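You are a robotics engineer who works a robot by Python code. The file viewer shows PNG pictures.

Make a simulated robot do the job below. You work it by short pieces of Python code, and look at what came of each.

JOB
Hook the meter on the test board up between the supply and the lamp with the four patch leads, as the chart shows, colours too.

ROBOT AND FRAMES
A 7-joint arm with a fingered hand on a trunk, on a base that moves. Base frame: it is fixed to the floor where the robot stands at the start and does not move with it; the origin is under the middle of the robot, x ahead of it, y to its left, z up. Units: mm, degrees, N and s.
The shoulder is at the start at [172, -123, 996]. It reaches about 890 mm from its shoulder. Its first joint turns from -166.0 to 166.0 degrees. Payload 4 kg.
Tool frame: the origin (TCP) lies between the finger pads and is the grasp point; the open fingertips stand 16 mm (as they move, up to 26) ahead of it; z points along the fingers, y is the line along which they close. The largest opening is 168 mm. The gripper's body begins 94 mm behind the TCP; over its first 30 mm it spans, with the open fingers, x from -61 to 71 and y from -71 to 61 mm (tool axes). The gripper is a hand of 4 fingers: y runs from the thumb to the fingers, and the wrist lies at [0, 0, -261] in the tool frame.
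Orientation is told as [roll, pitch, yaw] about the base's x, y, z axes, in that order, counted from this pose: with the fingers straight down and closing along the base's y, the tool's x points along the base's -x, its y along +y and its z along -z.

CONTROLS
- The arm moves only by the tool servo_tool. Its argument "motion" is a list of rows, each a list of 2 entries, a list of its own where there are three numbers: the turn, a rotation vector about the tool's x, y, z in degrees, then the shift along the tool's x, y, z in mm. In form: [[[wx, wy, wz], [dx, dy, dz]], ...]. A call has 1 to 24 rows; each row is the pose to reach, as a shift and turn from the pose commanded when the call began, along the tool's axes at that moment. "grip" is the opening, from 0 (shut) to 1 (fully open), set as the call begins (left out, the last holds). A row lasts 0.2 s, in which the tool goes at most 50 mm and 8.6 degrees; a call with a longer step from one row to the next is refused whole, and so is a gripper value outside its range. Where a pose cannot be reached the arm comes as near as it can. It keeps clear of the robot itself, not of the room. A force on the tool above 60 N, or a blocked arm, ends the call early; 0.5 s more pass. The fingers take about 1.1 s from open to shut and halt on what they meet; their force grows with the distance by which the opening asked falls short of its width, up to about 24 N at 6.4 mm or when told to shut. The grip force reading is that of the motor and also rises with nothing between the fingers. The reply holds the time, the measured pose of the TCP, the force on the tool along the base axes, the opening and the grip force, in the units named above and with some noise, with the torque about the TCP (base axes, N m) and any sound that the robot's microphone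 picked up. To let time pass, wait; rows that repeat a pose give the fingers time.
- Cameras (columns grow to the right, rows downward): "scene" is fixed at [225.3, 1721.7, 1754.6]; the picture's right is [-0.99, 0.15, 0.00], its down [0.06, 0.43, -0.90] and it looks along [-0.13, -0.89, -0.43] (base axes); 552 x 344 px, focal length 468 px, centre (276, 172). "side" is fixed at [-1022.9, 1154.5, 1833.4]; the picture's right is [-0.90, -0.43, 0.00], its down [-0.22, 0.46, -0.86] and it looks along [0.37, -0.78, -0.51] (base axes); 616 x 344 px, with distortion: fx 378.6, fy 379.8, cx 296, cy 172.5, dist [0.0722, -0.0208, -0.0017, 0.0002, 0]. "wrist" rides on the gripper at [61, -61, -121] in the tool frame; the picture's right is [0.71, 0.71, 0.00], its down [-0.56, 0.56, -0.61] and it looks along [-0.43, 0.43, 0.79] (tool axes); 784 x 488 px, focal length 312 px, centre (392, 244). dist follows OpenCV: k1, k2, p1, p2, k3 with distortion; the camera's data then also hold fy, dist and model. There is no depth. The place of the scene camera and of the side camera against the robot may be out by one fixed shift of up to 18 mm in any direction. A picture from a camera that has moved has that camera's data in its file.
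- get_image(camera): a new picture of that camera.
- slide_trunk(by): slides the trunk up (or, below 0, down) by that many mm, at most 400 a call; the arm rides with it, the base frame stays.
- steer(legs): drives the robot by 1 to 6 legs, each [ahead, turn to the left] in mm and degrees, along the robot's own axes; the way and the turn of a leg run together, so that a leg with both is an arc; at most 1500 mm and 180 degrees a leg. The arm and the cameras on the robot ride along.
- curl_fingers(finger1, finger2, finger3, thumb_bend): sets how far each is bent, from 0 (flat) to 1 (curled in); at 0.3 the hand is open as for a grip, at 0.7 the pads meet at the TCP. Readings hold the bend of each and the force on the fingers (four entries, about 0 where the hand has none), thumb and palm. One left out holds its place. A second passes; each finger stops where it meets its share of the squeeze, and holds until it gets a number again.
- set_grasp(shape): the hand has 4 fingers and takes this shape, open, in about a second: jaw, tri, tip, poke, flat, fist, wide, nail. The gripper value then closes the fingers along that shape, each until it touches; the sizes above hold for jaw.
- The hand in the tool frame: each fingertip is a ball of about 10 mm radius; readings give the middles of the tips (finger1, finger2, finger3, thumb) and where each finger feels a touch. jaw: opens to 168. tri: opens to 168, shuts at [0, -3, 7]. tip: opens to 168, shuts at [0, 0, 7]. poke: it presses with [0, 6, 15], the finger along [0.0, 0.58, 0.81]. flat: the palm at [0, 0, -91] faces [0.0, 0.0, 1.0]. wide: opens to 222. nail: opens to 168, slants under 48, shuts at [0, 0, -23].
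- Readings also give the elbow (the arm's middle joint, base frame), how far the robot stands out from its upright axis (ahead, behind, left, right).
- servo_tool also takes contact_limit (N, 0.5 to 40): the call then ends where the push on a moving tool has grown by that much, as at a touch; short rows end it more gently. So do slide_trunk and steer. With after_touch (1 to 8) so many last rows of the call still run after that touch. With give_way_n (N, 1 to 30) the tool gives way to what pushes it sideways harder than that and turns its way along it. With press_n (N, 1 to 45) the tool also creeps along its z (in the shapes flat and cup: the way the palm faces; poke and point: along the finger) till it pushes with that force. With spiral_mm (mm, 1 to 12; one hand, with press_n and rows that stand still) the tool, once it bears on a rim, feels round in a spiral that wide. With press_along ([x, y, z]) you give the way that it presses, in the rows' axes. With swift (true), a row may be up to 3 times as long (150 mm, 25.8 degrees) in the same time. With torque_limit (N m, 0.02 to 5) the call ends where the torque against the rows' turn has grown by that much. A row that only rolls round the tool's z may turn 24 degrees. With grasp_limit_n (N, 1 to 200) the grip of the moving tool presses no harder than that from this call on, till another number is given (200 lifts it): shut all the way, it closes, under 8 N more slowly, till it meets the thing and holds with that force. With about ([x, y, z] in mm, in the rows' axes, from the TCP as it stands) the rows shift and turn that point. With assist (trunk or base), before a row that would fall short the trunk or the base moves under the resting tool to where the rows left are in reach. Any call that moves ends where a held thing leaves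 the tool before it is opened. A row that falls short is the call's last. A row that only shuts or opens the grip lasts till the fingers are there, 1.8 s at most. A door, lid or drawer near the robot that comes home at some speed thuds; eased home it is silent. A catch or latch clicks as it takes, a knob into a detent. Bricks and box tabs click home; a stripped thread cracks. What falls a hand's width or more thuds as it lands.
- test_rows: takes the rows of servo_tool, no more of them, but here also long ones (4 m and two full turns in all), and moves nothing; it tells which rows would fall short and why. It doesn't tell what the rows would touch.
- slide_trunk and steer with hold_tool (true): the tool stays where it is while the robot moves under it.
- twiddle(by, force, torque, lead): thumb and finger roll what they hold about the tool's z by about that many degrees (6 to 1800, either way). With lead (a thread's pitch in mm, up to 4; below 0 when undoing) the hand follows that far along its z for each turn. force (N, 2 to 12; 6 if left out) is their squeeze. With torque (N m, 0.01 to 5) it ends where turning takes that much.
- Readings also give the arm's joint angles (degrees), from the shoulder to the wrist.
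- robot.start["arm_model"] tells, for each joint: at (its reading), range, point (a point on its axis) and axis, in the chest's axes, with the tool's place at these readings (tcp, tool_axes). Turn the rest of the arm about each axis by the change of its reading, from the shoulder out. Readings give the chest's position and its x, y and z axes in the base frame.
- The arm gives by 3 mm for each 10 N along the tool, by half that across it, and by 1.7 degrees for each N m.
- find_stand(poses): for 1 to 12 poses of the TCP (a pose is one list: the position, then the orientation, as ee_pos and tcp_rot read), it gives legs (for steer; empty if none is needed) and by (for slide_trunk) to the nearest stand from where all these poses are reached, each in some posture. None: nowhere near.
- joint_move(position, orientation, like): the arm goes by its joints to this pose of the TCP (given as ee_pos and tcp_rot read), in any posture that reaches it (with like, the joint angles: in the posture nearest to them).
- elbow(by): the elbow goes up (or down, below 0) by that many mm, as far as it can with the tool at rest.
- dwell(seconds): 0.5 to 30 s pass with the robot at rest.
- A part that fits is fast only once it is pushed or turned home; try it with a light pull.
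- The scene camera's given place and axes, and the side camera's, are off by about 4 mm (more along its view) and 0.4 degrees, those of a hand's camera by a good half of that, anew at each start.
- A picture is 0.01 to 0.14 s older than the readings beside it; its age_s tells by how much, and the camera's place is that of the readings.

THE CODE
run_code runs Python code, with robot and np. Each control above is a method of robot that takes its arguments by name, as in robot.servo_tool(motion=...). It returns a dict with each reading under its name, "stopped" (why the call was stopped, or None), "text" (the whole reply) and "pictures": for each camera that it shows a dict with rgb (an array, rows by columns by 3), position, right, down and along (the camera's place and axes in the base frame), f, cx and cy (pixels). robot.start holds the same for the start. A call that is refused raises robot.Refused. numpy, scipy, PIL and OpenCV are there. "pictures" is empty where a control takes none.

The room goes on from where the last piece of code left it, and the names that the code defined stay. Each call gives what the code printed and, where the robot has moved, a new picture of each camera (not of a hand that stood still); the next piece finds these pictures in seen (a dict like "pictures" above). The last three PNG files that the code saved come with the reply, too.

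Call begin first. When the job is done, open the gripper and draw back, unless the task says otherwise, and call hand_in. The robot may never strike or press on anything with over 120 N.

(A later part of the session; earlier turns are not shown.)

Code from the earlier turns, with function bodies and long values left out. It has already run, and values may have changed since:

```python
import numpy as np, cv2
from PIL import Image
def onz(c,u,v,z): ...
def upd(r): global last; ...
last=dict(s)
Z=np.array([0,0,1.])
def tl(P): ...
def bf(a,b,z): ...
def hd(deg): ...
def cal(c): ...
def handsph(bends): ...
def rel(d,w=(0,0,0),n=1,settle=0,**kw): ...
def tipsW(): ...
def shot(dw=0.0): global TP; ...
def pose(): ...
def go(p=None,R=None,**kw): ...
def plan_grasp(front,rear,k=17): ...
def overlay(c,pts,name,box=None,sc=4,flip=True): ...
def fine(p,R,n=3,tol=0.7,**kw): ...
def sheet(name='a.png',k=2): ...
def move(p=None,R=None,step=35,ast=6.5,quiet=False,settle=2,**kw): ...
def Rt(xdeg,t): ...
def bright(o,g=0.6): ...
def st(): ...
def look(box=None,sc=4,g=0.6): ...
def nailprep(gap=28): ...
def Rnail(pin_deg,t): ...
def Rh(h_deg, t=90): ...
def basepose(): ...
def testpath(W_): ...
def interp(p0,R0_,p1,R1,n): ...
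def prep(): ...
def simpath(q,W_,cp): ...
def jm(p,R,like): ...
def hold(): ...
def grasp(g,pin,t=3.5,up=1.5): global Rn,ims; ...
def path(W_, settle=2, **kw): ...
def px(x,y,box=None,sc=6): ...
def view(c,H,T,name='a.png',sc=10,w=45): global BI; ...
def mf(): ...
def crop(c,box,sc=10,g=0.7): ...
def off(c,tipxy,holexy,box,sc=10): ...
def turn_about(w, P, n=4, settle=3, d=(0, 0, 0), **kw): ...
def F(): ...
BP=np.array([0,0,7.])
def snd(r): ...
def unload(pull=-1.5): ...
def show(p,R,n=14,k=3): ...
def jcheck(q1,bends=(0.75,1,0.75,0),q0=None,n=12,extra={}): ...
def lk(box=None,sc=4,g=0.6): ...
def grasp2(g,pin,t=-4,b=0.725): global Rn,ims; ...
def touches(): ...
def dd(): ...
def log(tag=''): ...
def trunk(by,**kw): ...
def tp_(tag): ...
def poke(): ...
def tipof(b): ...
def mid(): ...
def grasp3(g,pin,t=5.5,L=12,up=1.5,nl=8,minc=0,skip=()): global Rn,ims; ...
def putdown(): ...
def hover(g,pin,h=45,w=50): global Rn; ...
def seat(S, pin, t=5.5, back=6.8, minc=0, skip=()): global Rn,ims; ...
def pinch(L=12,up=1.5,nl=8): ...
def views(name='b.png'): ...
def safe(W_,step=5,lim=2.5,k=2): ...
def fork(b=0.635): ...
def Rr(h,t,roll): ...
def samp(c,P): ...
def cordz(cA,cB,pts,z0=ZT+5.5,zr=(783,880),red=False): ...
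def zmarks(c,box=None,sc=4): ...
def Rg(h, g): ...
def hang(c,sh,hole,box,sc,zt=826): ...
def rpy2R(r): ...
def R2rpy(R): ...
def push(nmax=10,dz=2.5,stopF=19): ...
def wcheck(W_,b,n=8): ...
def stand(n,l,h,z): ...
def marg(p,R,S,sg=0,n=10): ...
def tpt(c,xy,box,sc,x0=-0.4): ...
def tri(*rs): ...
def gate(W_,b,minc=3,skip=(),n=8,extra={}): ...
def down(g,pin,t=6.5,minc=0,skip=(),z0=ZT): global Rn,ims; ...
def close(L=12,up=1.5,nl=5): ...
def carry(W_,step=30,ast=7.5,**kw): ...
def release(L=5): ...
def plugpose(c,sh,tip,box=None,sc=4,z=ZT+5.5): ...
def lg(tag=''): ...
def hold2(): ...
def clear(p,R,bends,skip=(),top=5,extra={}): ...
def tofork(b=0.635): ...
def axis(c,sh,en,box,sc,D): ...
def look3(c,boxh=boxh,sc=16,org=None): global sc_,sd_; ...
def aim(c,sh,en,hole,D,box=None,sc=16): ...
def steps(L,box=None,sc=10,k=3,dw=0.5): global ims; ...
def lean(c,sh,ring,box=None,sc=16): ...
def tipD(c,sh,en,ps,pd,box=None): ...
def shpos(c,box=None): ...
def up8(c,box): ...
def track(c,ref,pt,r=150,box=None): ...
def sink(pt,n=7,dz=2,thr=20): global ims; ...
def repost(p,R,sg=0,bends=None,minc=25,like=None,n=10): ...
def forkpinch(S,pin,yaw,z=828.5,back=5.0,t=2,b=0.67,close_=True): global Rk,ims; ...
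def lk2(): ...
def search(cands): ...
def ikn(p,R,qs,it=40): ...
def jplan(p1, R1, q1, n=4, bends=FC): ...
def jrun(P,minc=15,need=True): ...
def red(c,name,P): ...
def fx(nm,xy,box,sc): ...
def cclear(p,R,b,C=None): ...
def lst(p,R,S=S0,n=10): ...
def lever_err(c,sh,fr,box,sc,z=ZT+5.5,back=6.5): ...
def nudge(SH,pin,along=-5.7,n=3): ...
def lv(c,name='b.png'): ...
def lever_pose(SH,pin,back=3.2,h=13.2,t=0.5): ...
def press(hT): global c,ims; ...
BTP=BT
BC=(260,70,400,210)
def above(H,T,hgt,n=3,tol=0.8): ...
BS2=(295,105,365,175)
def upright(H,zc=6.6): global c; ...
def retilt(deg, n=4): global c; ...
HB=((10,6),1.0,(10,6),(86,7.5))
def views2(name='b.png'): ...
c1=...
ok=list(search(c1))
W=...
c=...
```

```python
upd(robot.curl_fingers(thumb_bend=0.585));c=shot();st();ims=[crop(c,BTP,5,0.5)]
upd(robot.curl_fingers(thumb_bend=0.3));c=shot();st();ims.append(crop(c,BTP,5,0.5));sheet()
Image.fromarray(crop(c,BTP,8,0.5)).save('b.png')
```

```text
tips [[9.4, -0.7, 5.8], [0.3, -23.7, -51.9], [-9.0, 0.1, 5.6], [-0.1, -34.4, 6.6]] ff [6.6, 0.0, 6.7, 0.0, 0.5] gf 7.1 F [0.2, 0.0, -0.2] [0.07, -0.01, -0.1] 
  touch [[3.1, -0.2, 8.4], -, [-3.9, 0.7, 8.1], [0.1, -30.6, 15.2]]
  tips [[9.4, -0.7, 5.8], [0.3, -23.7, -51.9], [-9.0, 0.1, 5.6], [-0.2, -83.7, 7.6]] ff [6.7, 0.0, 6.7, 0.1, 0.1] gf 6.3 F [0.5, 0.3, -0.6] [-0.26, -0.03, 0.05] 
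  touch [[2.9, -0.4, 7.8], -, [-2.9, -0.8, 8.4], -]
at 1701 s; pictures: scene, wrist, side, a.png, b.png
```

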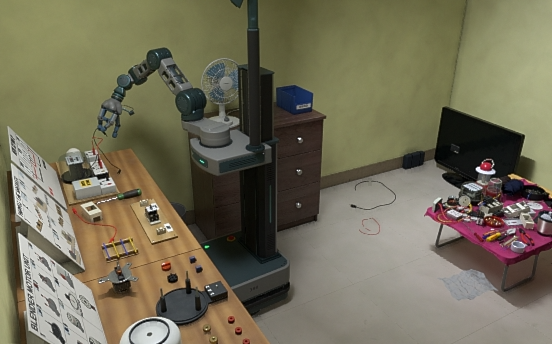

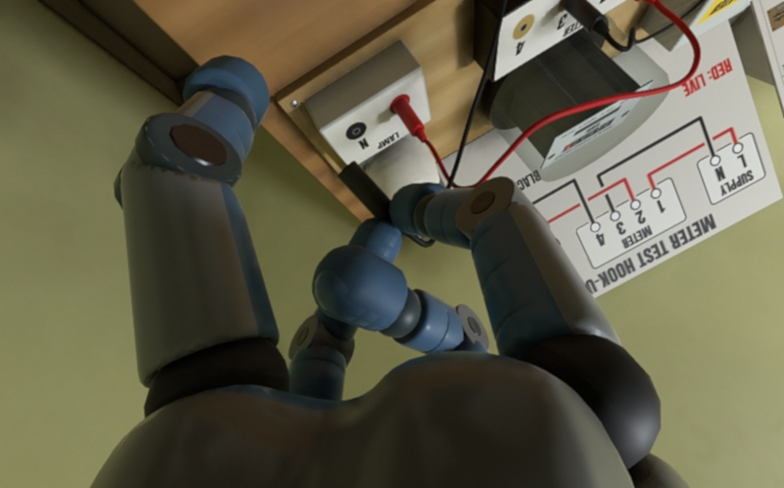

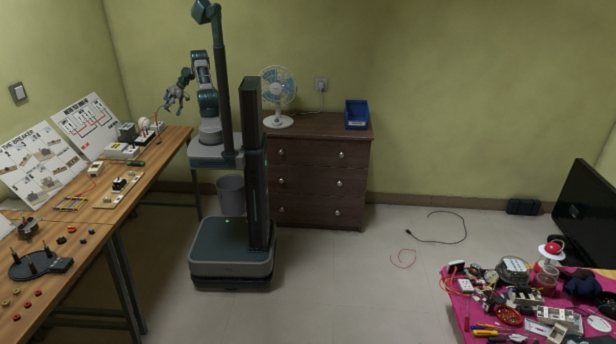

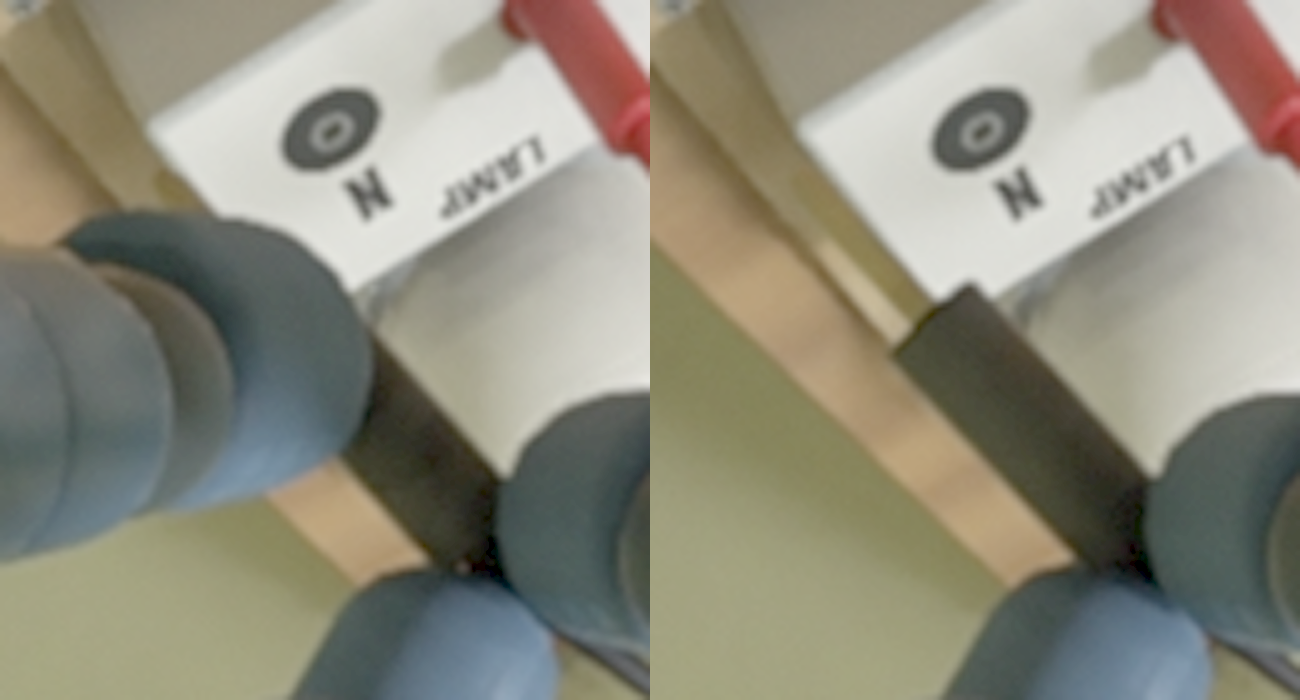

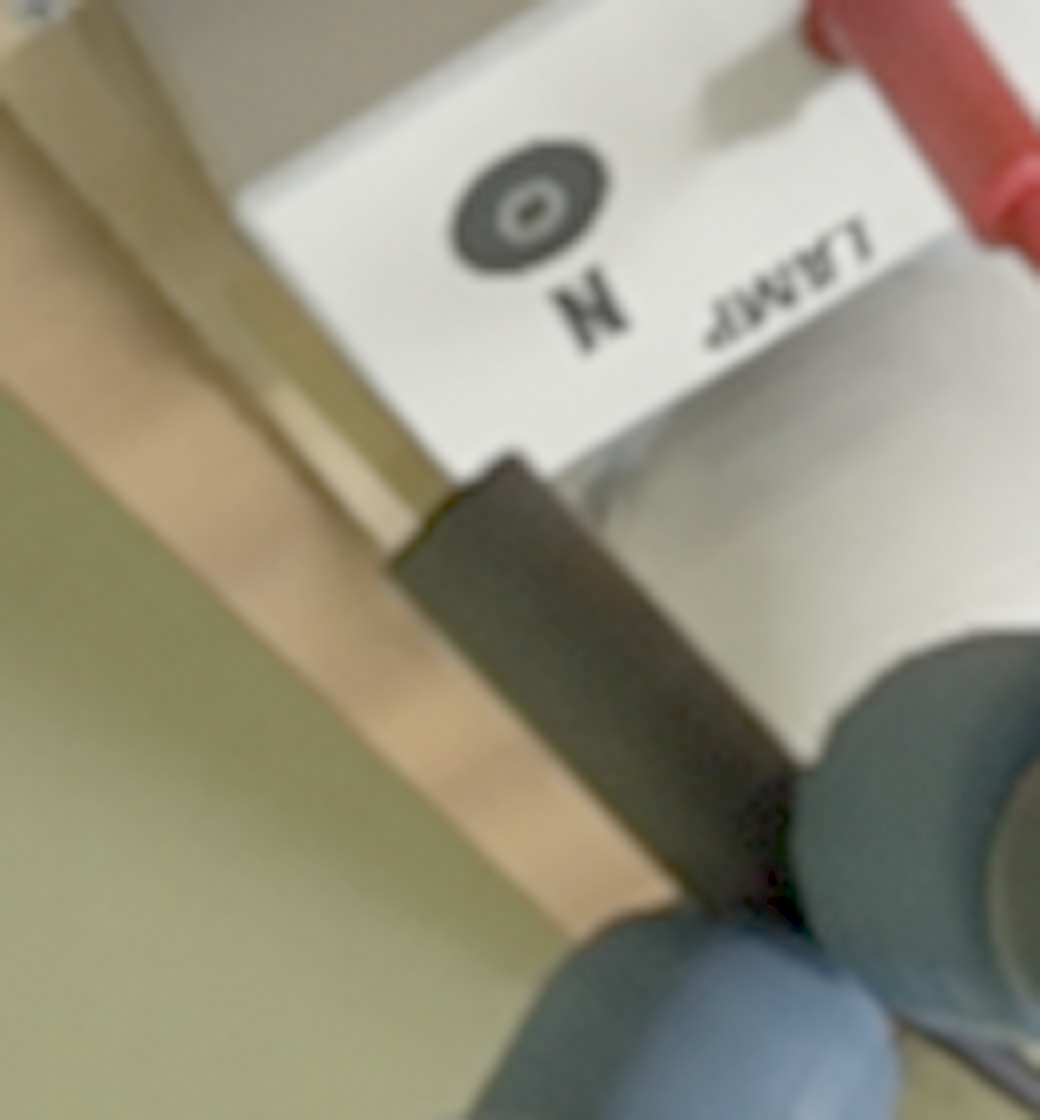

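```python
T=tpt(c,(238,283),BTP,8,0.0);H=onz(cal(c),*px(530,208,BTP,8),823.4);print(T,tl(H))
HB=((10,6),1.0,(10,6),(93,7))
for h in(15,22,28):
  for t in(46,50,54):
    R=Rnail(h,-t);p=H-3*Z-R@T;print(h,t,clear(p,R,HB,top=4),testpath([(p+25*Z,R),(p,R),(H+35*Z-Rnail(h,-42)@BP,Rnail(h,-42))])[:40])
```

```text
[  0.   -51.55  23.5 ] [ 530.47 -841.12  823.4 ]
15 46 [(-14.0, 'archR', 'f1dist1.0'), (5.0, 'pLL', 'f1dist0.2'), (8.0, 'board', 'f4tip'), (8.8, 'lampT', 'f4tip')] every row is in reach
15 50 [(-12.3, 'archR', 'f1dist0.8'), (5.0, 'board', 'f4tip'), (6.2, 'pLL', 'f1dist0.2'), (7.5, 'lampT', 'f4tip')] every row is in reach
15 54 [(-10.9, 'archR', 'f1dist0.8'), (2.1, 'board', 'f4tip'), (6.0, 'lampT', 'f4tip'), (6.6, 'table', 'f4tip')] every row is in reach
22 46 [(-12.2, 'archR', 'f1dist1.0'), (3.7, 'pLL', 'f1dist0.2'), (7.0, 'board', 'f4tip'), (7.2, 'lampT', 'f4tip')] every row is in reach
22 50 [(-9.7, 'archR', 'f1dist0.8'), (4.0, 'board', 'f4tip'), (5.5, 'pLL', 'f1dist0.2'), (6.0, 'lampT', 'f4tip')] every row is in reach
22 54 [(-7.2, 'archR', 'f1dist0.8'), (1.0, 'board', 'f4tip'), (4.5, 'lampT', 'f4tip'), (6.6, 'table', 'f4tip')] every row is in reach
28 46 [(-9.6, 'archR', 'f1dist0.8'), (3.1, 'pLL', 'f1dist0.2'), (5.4, 'lampT', 'f4tip'), (6.0, 'board', 'f4tip')] every row is in reach
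28 50 [(-7.0, 'archR', 'f1dist0.8'), (3.0, 'board', 'f4tip'), (4.2, 'lampT', 'f4tip'), (5.2, 'pLL', 'f1dist0.2')] every row is in reach
28 54 [(-3.0, 'archR', 'f1dist0.8'), (-0.0, 'board', 'f4tip'), (2.8, 'lampT', 'f4tip'), (6.6, 'table', 'f4tip')] every row is in reach
at 1701 s; pictures: scene, wrist, side
```

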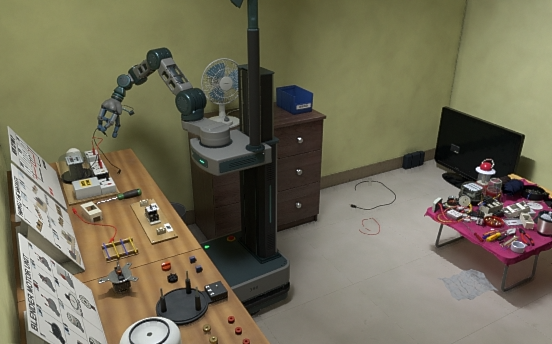

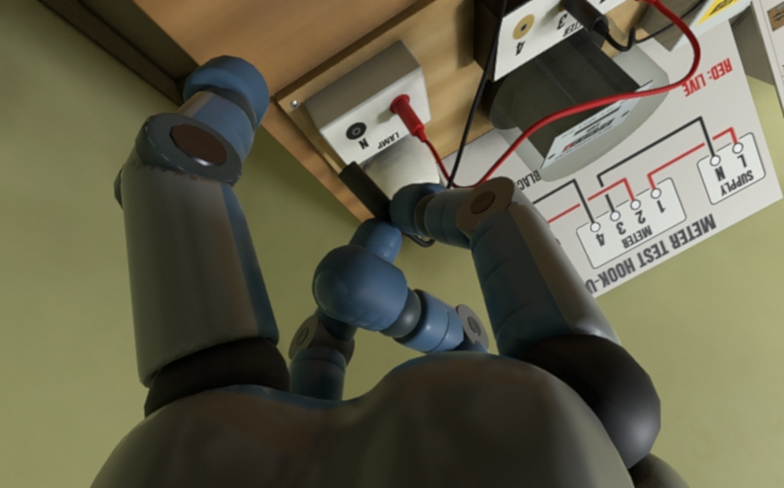

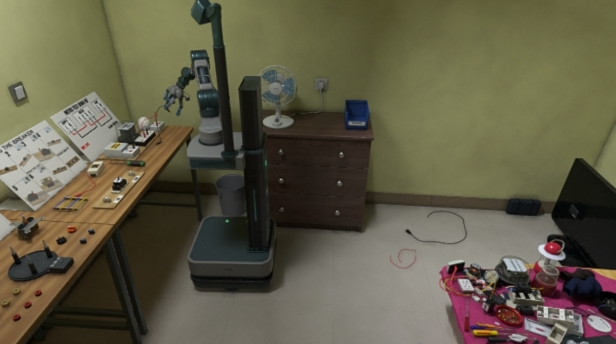

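```python
Ri=Rnail(20,-50);pi_=H+15*Z-Ri@T
W=[(pi_+18*Z-25*hd(20),Ri),(pi_,Ri)];gate(W,HB,skip=('archR',))
for w in W:
    c=path([w],step=12);print(F(),touches())
    if hold()<3 or np.linalg.norm(F())>2:break
st();Image.fromarray(crop(c,BC,7,0.7)).save('a.png')
```

```text
(31.6, 'lampT', 'f4tip') (6.4, 'lampT', 'f4tip') every row is in reach
at [ 522.63 -842.97  909.54] err [ 1.43  1.52 -1.46] 0.3 q [ 72.  -4.  51.  85. -56.  24. -52.] hold 6.7 chest 1099.4
[0.3 0.1 0. ] [[3.2, 0.3, 8.3], None, [-3.1, -0.6, 8.3], None]
at [ 544.87 -837.27  892.93] err [ 0.18 -1.32 -0.07] 0.3 q [ 70.  -4.  55.  82. -55.  21. -51.] hold 6.8 chest 1099.4
[-0.2 -0.4 -0.5] [[2.9, 0.2, 8.6], None, [-2.9, 0.3, 7.6], None]
  tips [[9.4, -0.7, 5.8], [0.3, -23.7, -51.9], [-9.0, 0.1, 5.6], [-1.0, -85.4, 8.0]] ff [6.8, 0.0, 6.8, 0.0, 0.0] gf 6.6 F [0.3, 0.5, -0.7] [-0.04, -0.49, -0.46] 
  touch [[2.9, 0.2, 8.6], -, [-2.9, 0.3, 7.6], -]
at 1704 s; pictures: scene, wrist, side, a.png
```

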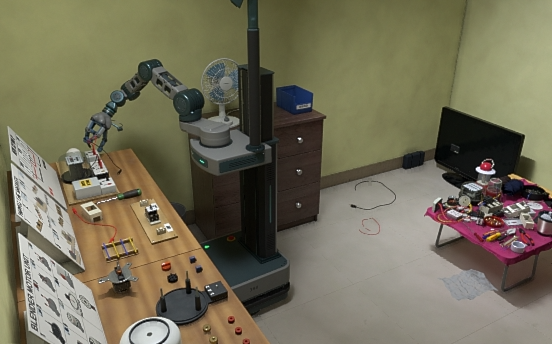

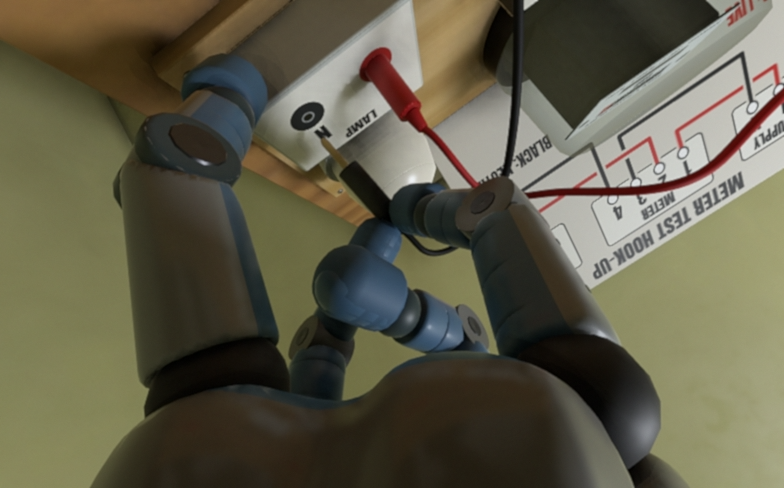

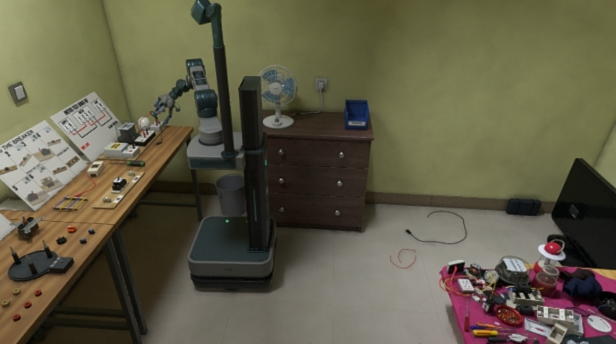

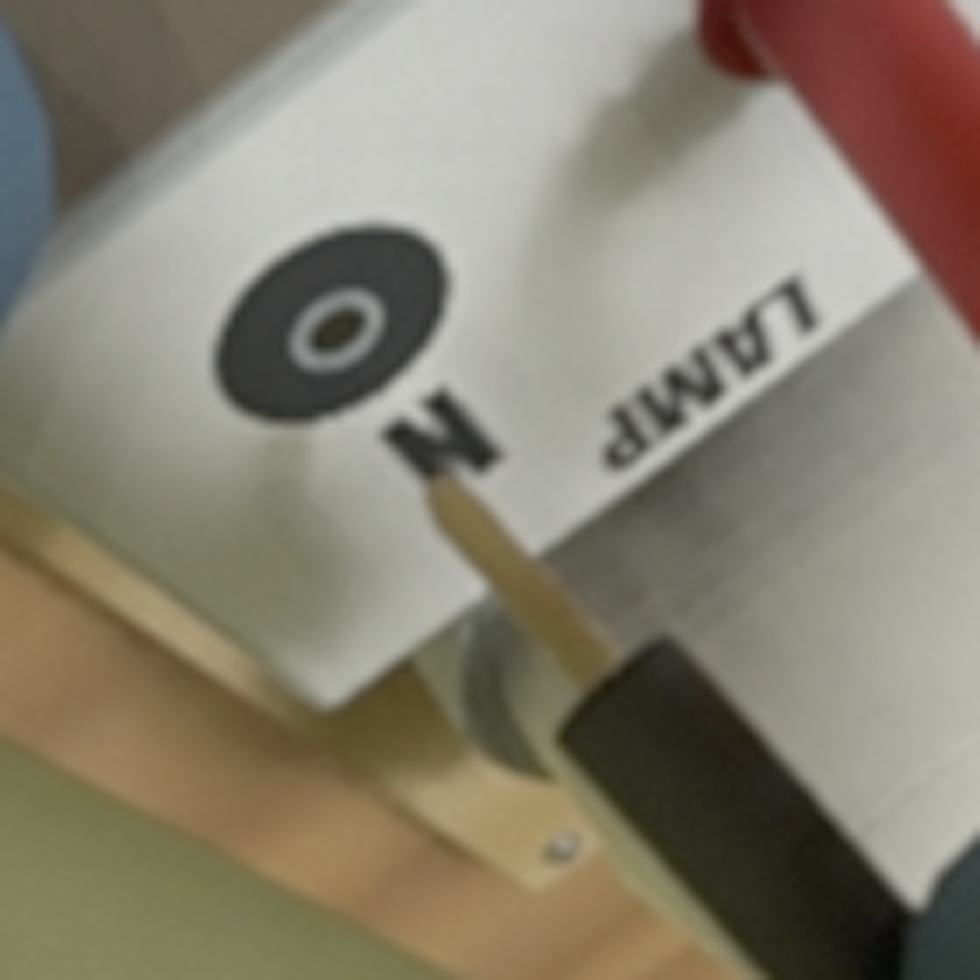

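```python
H=onz(cal(c),*px(337,329,BC,7),823.4);T=tpt(c,(438,482),BC,7,-0.2);print(tl(H),T)
upd(robot.curl_fingers(thumb_bend=0.3));print(last['fingertips'][3])
c=above(H,T,3,n=2,tol=1.0);st()
Image.fromarray(crop(c,BS2,14,0.7)).save('a.png')
```

```text
[ 532.41 -840.84  823.4 ] [ -0.2  -50.66  27.79]
[0.0, -94.1, 6.0]
  e [ -1.6   0.4 -12.9]
  e [  0.    0.3 -11.7]
e [ 0.  -1.4 -4.9] None [ 0.3 -0.6  0.1] 6.6
  tips [[9.4, -0.7, 5.8], [0.3, -23.7, -51.9], [-9.0, 0.1, 5.6], [0.0, -94.1, 6.0]] ff [6.6, 0.1, 6.9, 0.0, 0.0] gf 6.8 F [0.5, -0.4, 0.1] None 
  touch [[2.5, -0.6, 7.9], -, [-2.7, 0.3, 8.4], -]
at 1706 s; pictures: scene, wrist, side, a.png
```

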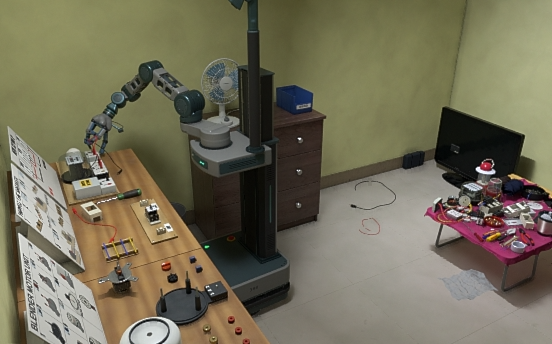

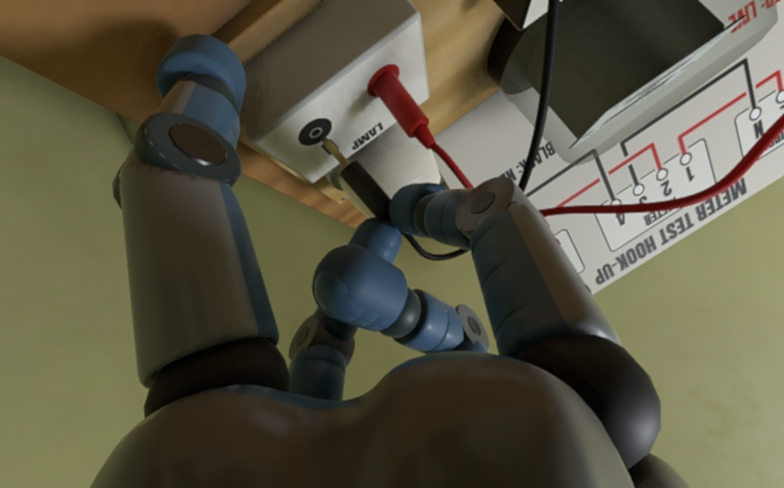

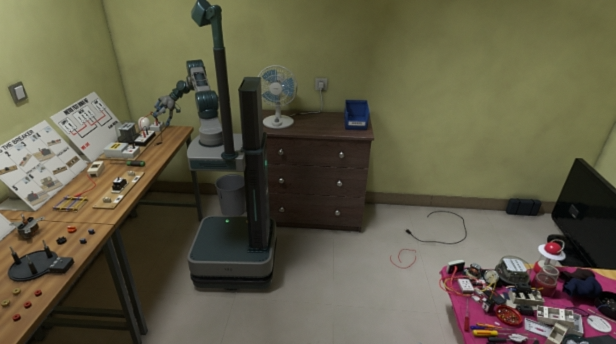

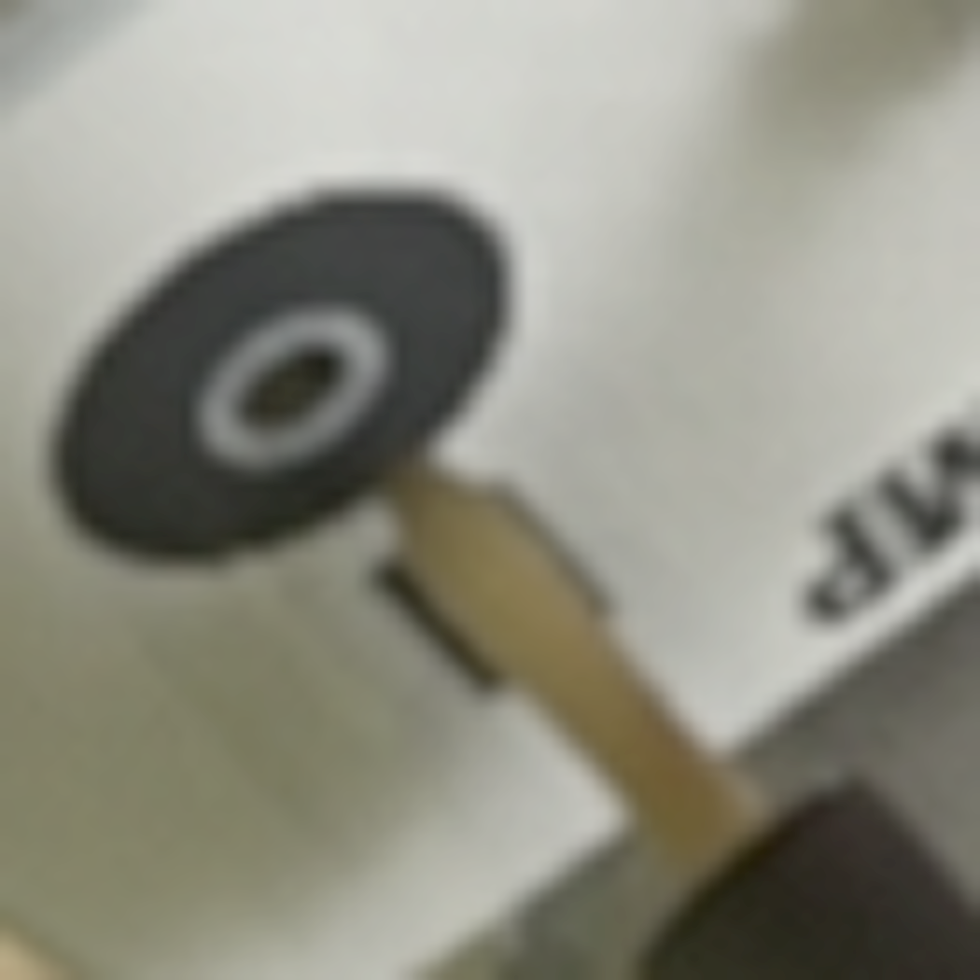

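```python
H=onz(cal(c),*px(290,388,BS2,14),823.4);T=tpt(c,(405,472),BS2,14,-0.2);e=H-(c['tp']+c['tR']@T);print(tl(H),T,tl(e).round(1))
rel(np.r_[e[:2],-1.0],n=1,settle=2);c=shot();e=H-(c['tp']+c['tR']@T);print(tl(e).round(1));ims=[crop(c,BS2,10,0.7)]
r=trunk(min(e[2]+0.7,-0.5),contact_limit=1.3);c=shot();e=H-(c['tp']+c['tR']@T);print(tl(e).round(1),r['stopped'],F());ims.append(crop(c,BS2,10,0.7));sheet()
```

```text
[ 532.37 -840.62  823.4 ] [ -0.2  -50.14  29.1 ] [-1.3 -1.6 -4.4]
[-0.3  0.4 -2.1]
[-0.6  1.7 -0.6] None [-0.2 -0.2  0.2]
at 1708 s; pictures: scene, wrist, side, a.png
```

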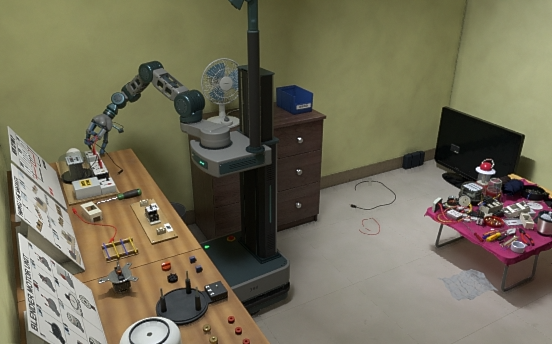

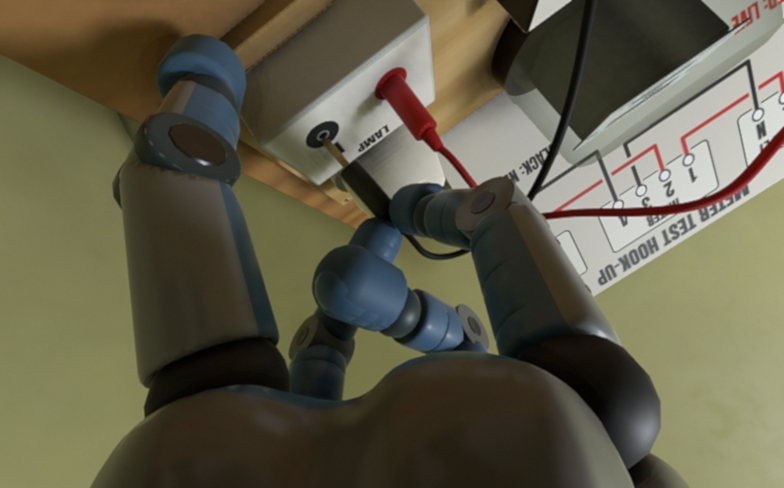

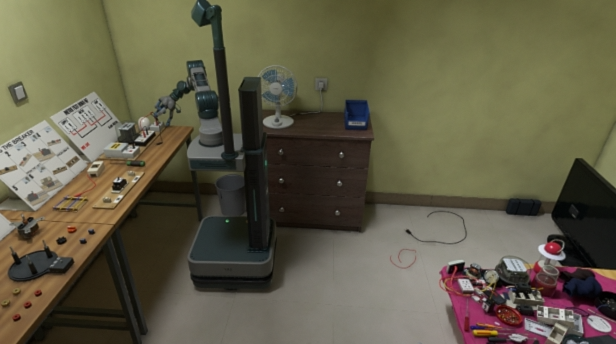

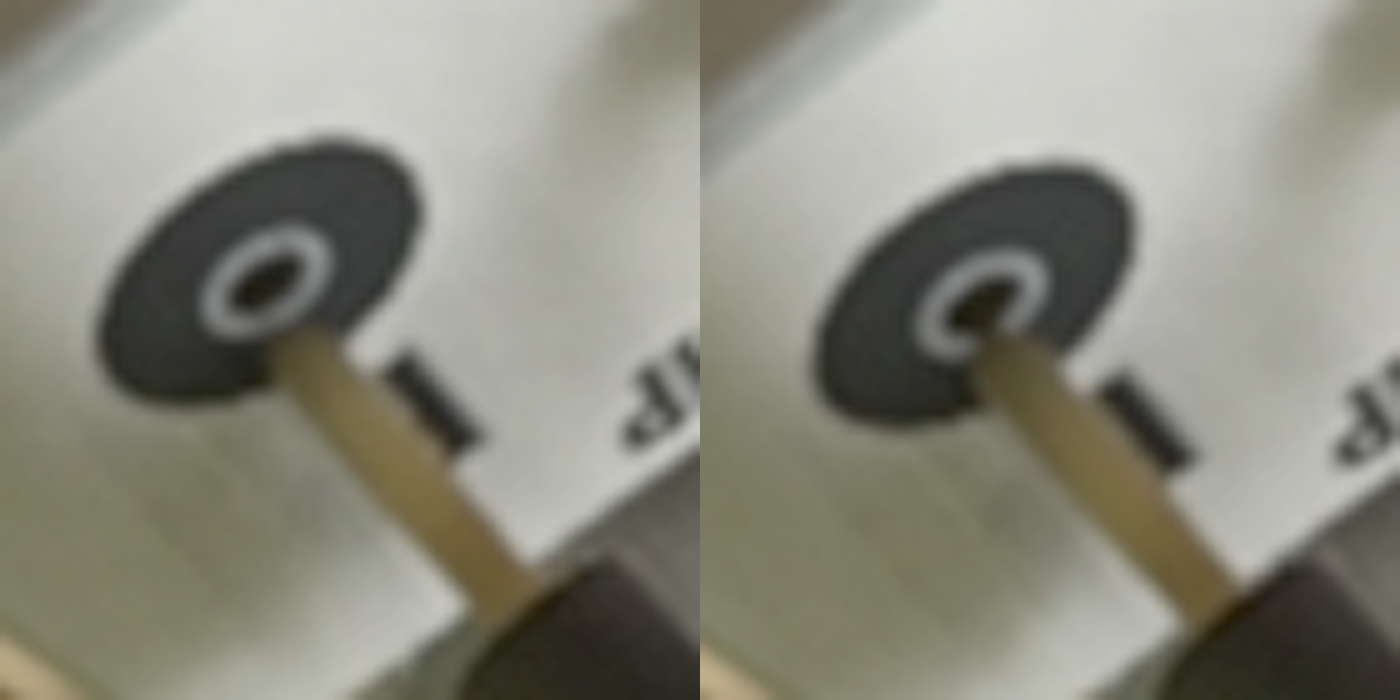

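```python
ims=[]
for k in range(3):
    r=trunk(-2,contact_limit=1.3);c=shot();e=H-(c['tp']+c['tR']@T);print(tl(e).round(1),tl(c['tp']+c['tR']@BP).round(1),r['stopped'] and 'stop',F(),hold(),touches())
    ims.append(crop(c,BS2,8,0.7))
    if r['stopped'] or F()[2]>1.5:break
sheet(k=3)
```

```text
[-0.4  2.1 -0.5] [ 547.1 -837.5  876.5] stop [0.5 1.  0.6] 6.9 [[3.1, 0.2, 8.3], None, [-2.9, 0.1, 8.1], None]
at 1709 s; pictures: scene, wrist, side, a.png
```

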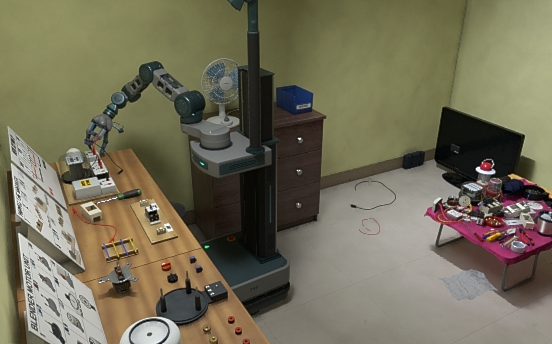

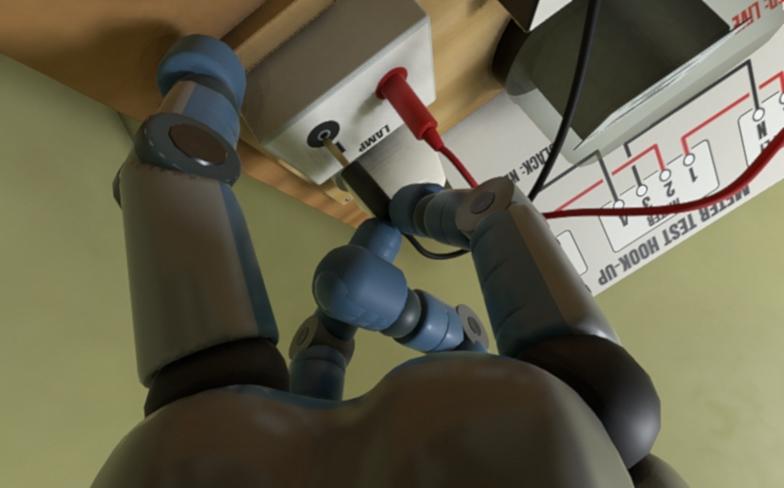

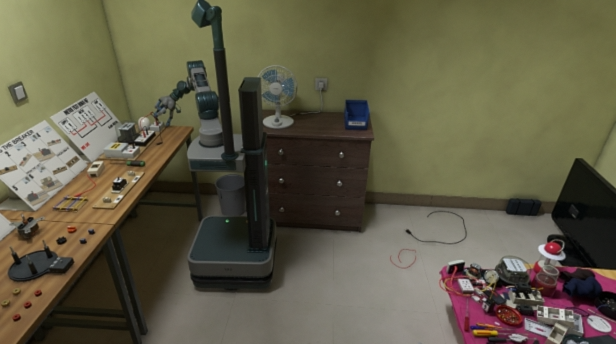

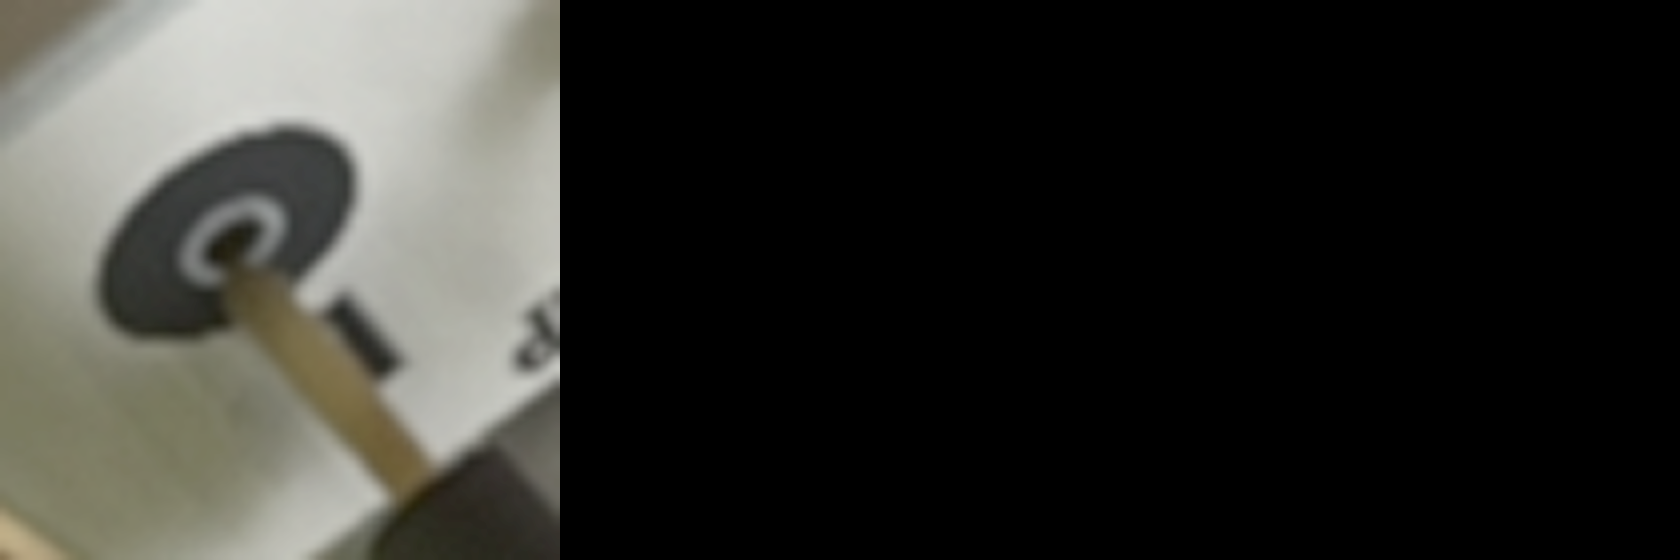

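```python
ims=[]
for k in range(3):
    r=trunk(-1.8,contact_limit=2.0);c=shot();e=H-(c['tp']+c['tR']@T);print(tl(e).round(1),tl(c['tp']+c['tR']@BP).round(1),r['stopped'] and 'stop',F(),hold(),touches())
    ims.append(crop(c,BS2,8,0.7))
    if r['stopped'] or F()[2]>1.5:break
sheet(k=3)
```

```text
[-0.6  1.9 -0.3] [ 547.4 -837.3  876.3] stop [-0.1  0.1  1.2] 7.0 [[2.7, -0.3, 8.1], None, [-2.8, -0.1, 8.0], None]
at 1710 s; pictures: scene, wrist, side, a.png
```

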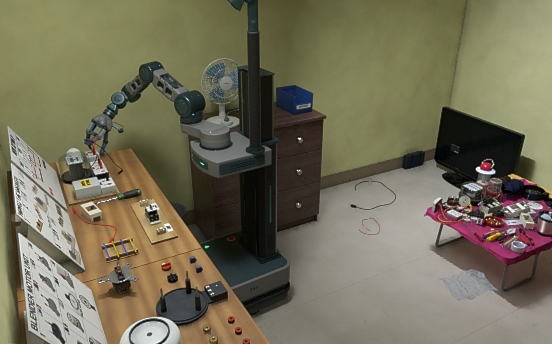

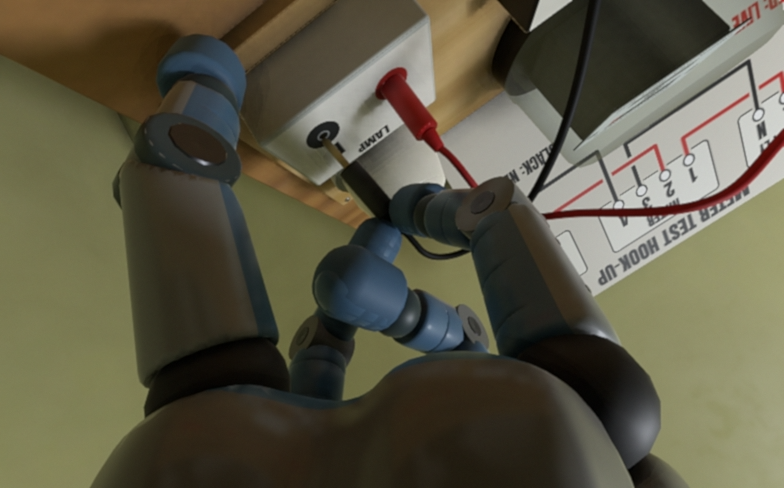

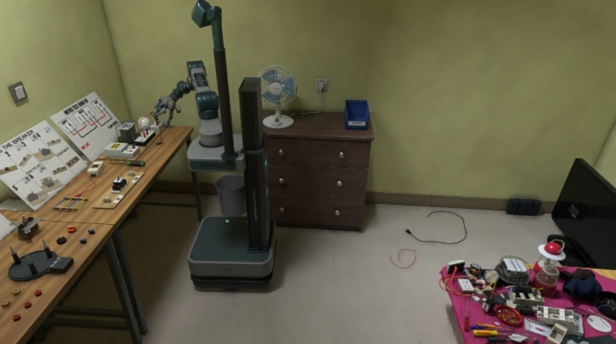

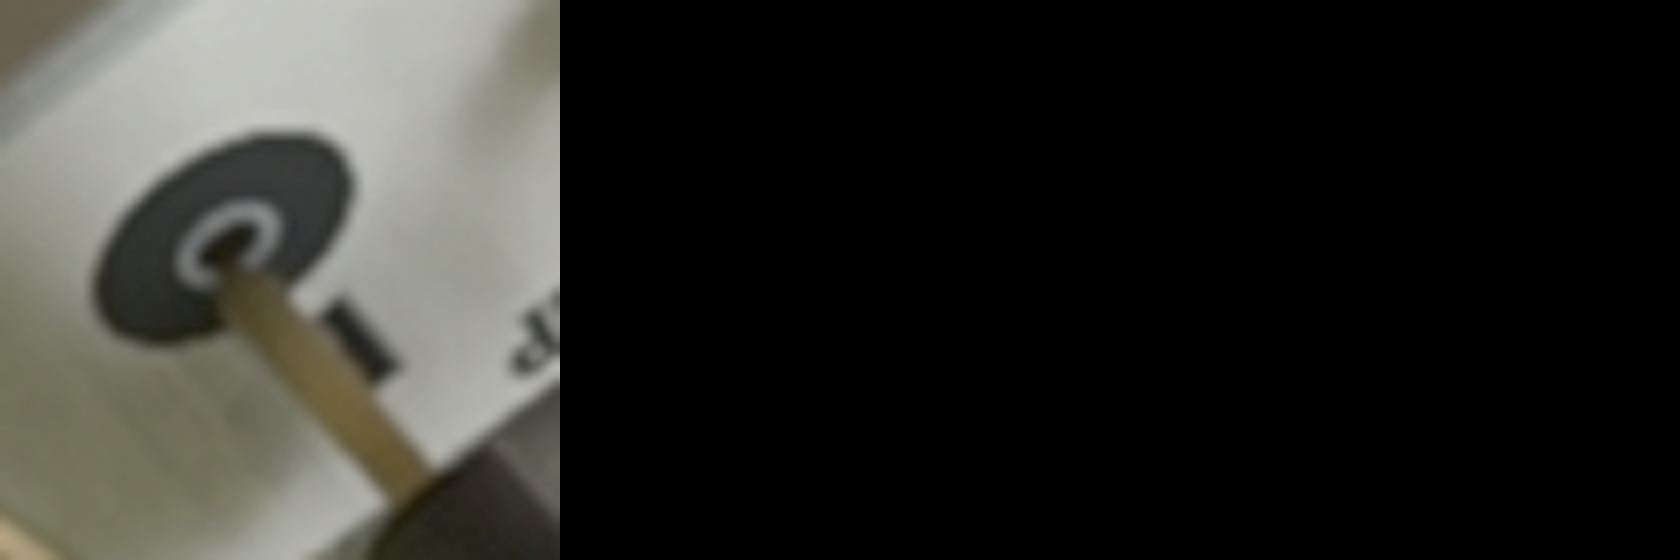

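```python
d=off(c,(238,280),(228,245),BS2,8)
H=onz(cal(c),*px(228,245,BS2,8),823.4);T=c['tR'].T@(H-d-c['tp'])
rel(d+0.8*Z,n=1,settle=2);c=shot();print(tl(H-(c['tp']+c['tR']@T)).round(1),F());ims=[crop(c,BS2,8,0.7)]
for k in range(2):
    r=trunk(-2.2,contact_limit=1.6);c=shot();e=H-(c['tp']+c['tR']@T);print(tl(e).round(1),tl(c['tp']+c['tR']@BP).round(1),r['stopped'] and 'stop',F(),hold(),touches())
    ims.append(crop(c,BS2,8,0.7))
    if r['stopped'] or F()[2]>1.5:break
sheet(k=3)
```

```text
tip [ 534.76 -842.71  823.4 ] hole [ 531.15 -841.65  823.4 ] d [-3.61  1.06  0.  ] T [ -1.  -49.3  30.5]
[ 1.1 -1.2 -1.1] [0.1 0.2 0.2]
[-0.1 -0.4  0.3] [ 543.9 -835.8  875.9] None [-0.  -0.9 -0.4] 6.7 [[3.0, -0.3, 7.9], None, [-2.9, -0.8, 7.8], None]
[ 0.3 -1.7  2.1] [ 543.6 -834.6  874.1] None [ 0.5 -0.5  0.1] 6.6 [[2.4, 0.0, 7.3], None, [-2.8, -0.1, 7.7], None]
at 1712 s; pictures: scene, wrist, side, a.png
```

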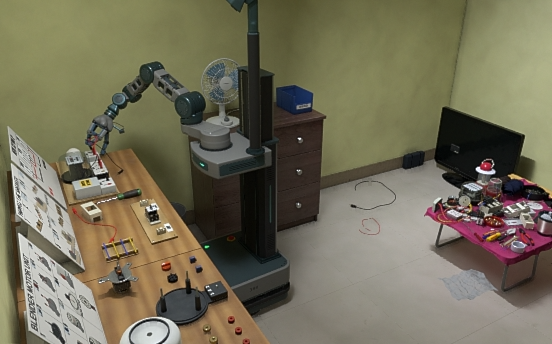

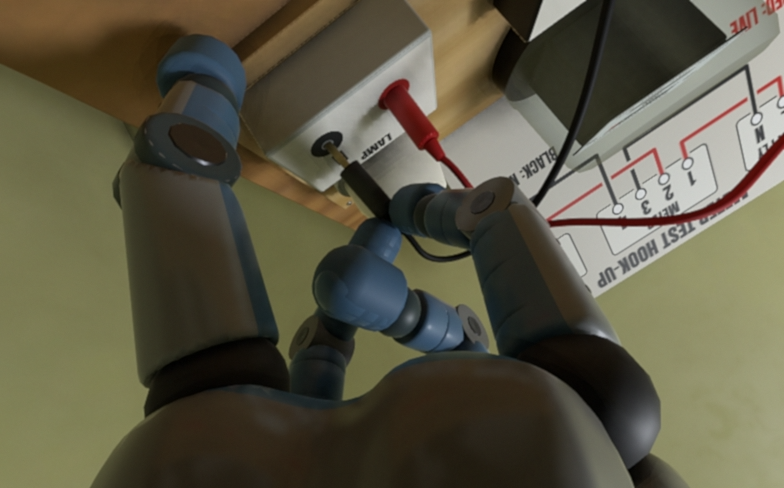

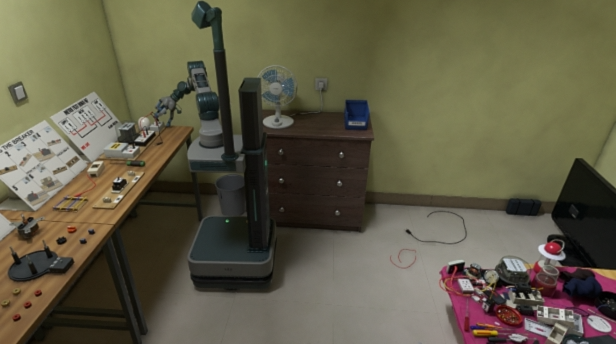

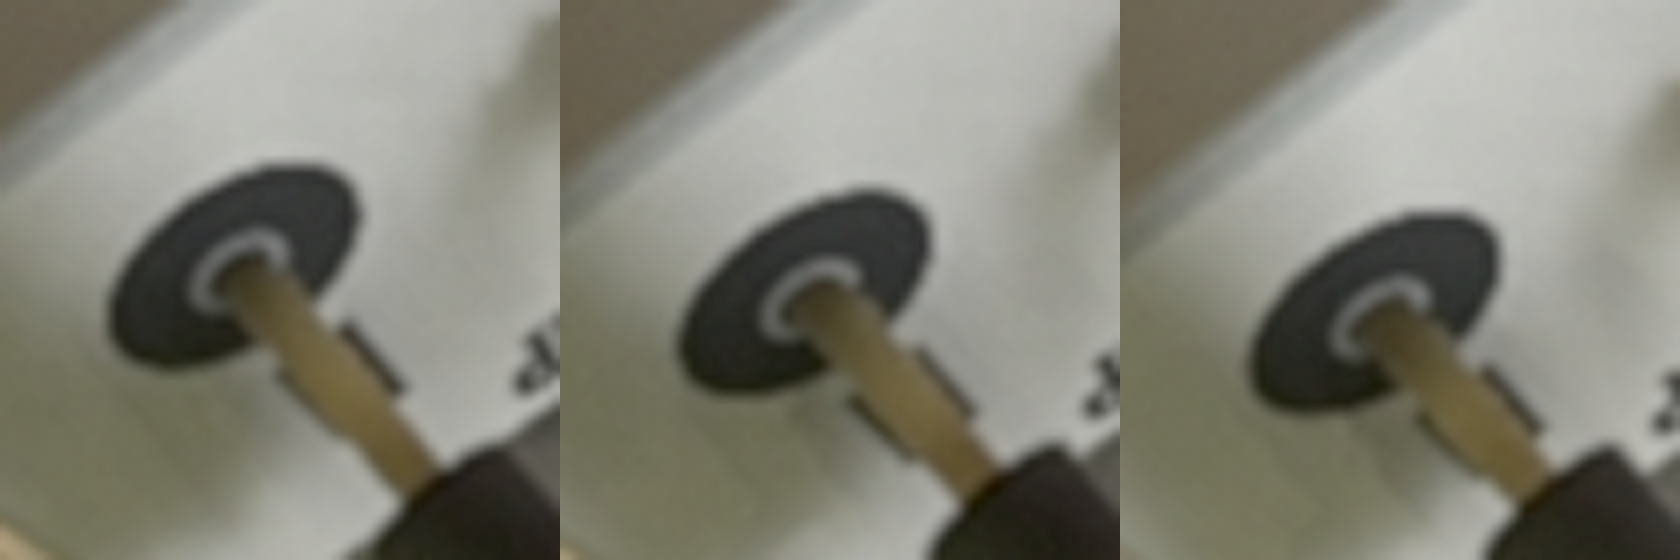

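```python
ims=[];HB=((10,6),1.0,(10,6),(94,6));upright(H,zc=7.5)
print(clear(pose()[0]-3*Z,pose()[1],HB,top=3,skip=('archR',)))
assert hold()>4
c=push(1);ims.append(crop(c,BTP,4,0.7));sheet(k=3)
```

```text
e [-12.4  -7.3   0. ]
   [ 540.2 -837.9  873.6] [-0.1  0.3  3.2] 7.3 [[3.4, -0.6, 7.3], [-2.9, 0.2, 7.8]]
e [-9.1 -3.9  0. ]
   [ 536.8 -837.   873.6] [0.5 0.1 4.7] 7.3 [[2.2, 0.1, 8.6], [-3.2, 0.3, 7.4]]
e [-5.7 -4.8  0. ]
   [ 532.3 -840.7  871.7] [ 0.2 -0.   3.2] 7.1 [[3.2, 0.3, 8.2], [-3.3, 0.1, 8.3]]
e [-1.2 -1.1  0. ]
   [ 531.4 -841.   872.2] [ 0.2 -0.   2.2] 6.9 [[3.1, 0.2, 8.0], [-3.1, 0.5, 8.3]]
[(7.9, 'table', 'f4tip'), (12.0, 'pLL', 'f1dist0.2'), (17.3, 'table', 'f4dist0.2')]
[ 531.2 -842.7  869.5] [0.2 0.2 2.9] [] 6.9 [[3.5, 0.5, 9.3], [-3.0, 0.8, 7.9]]
at 1719 s; pictures: scene, wrist, side, a.png
```

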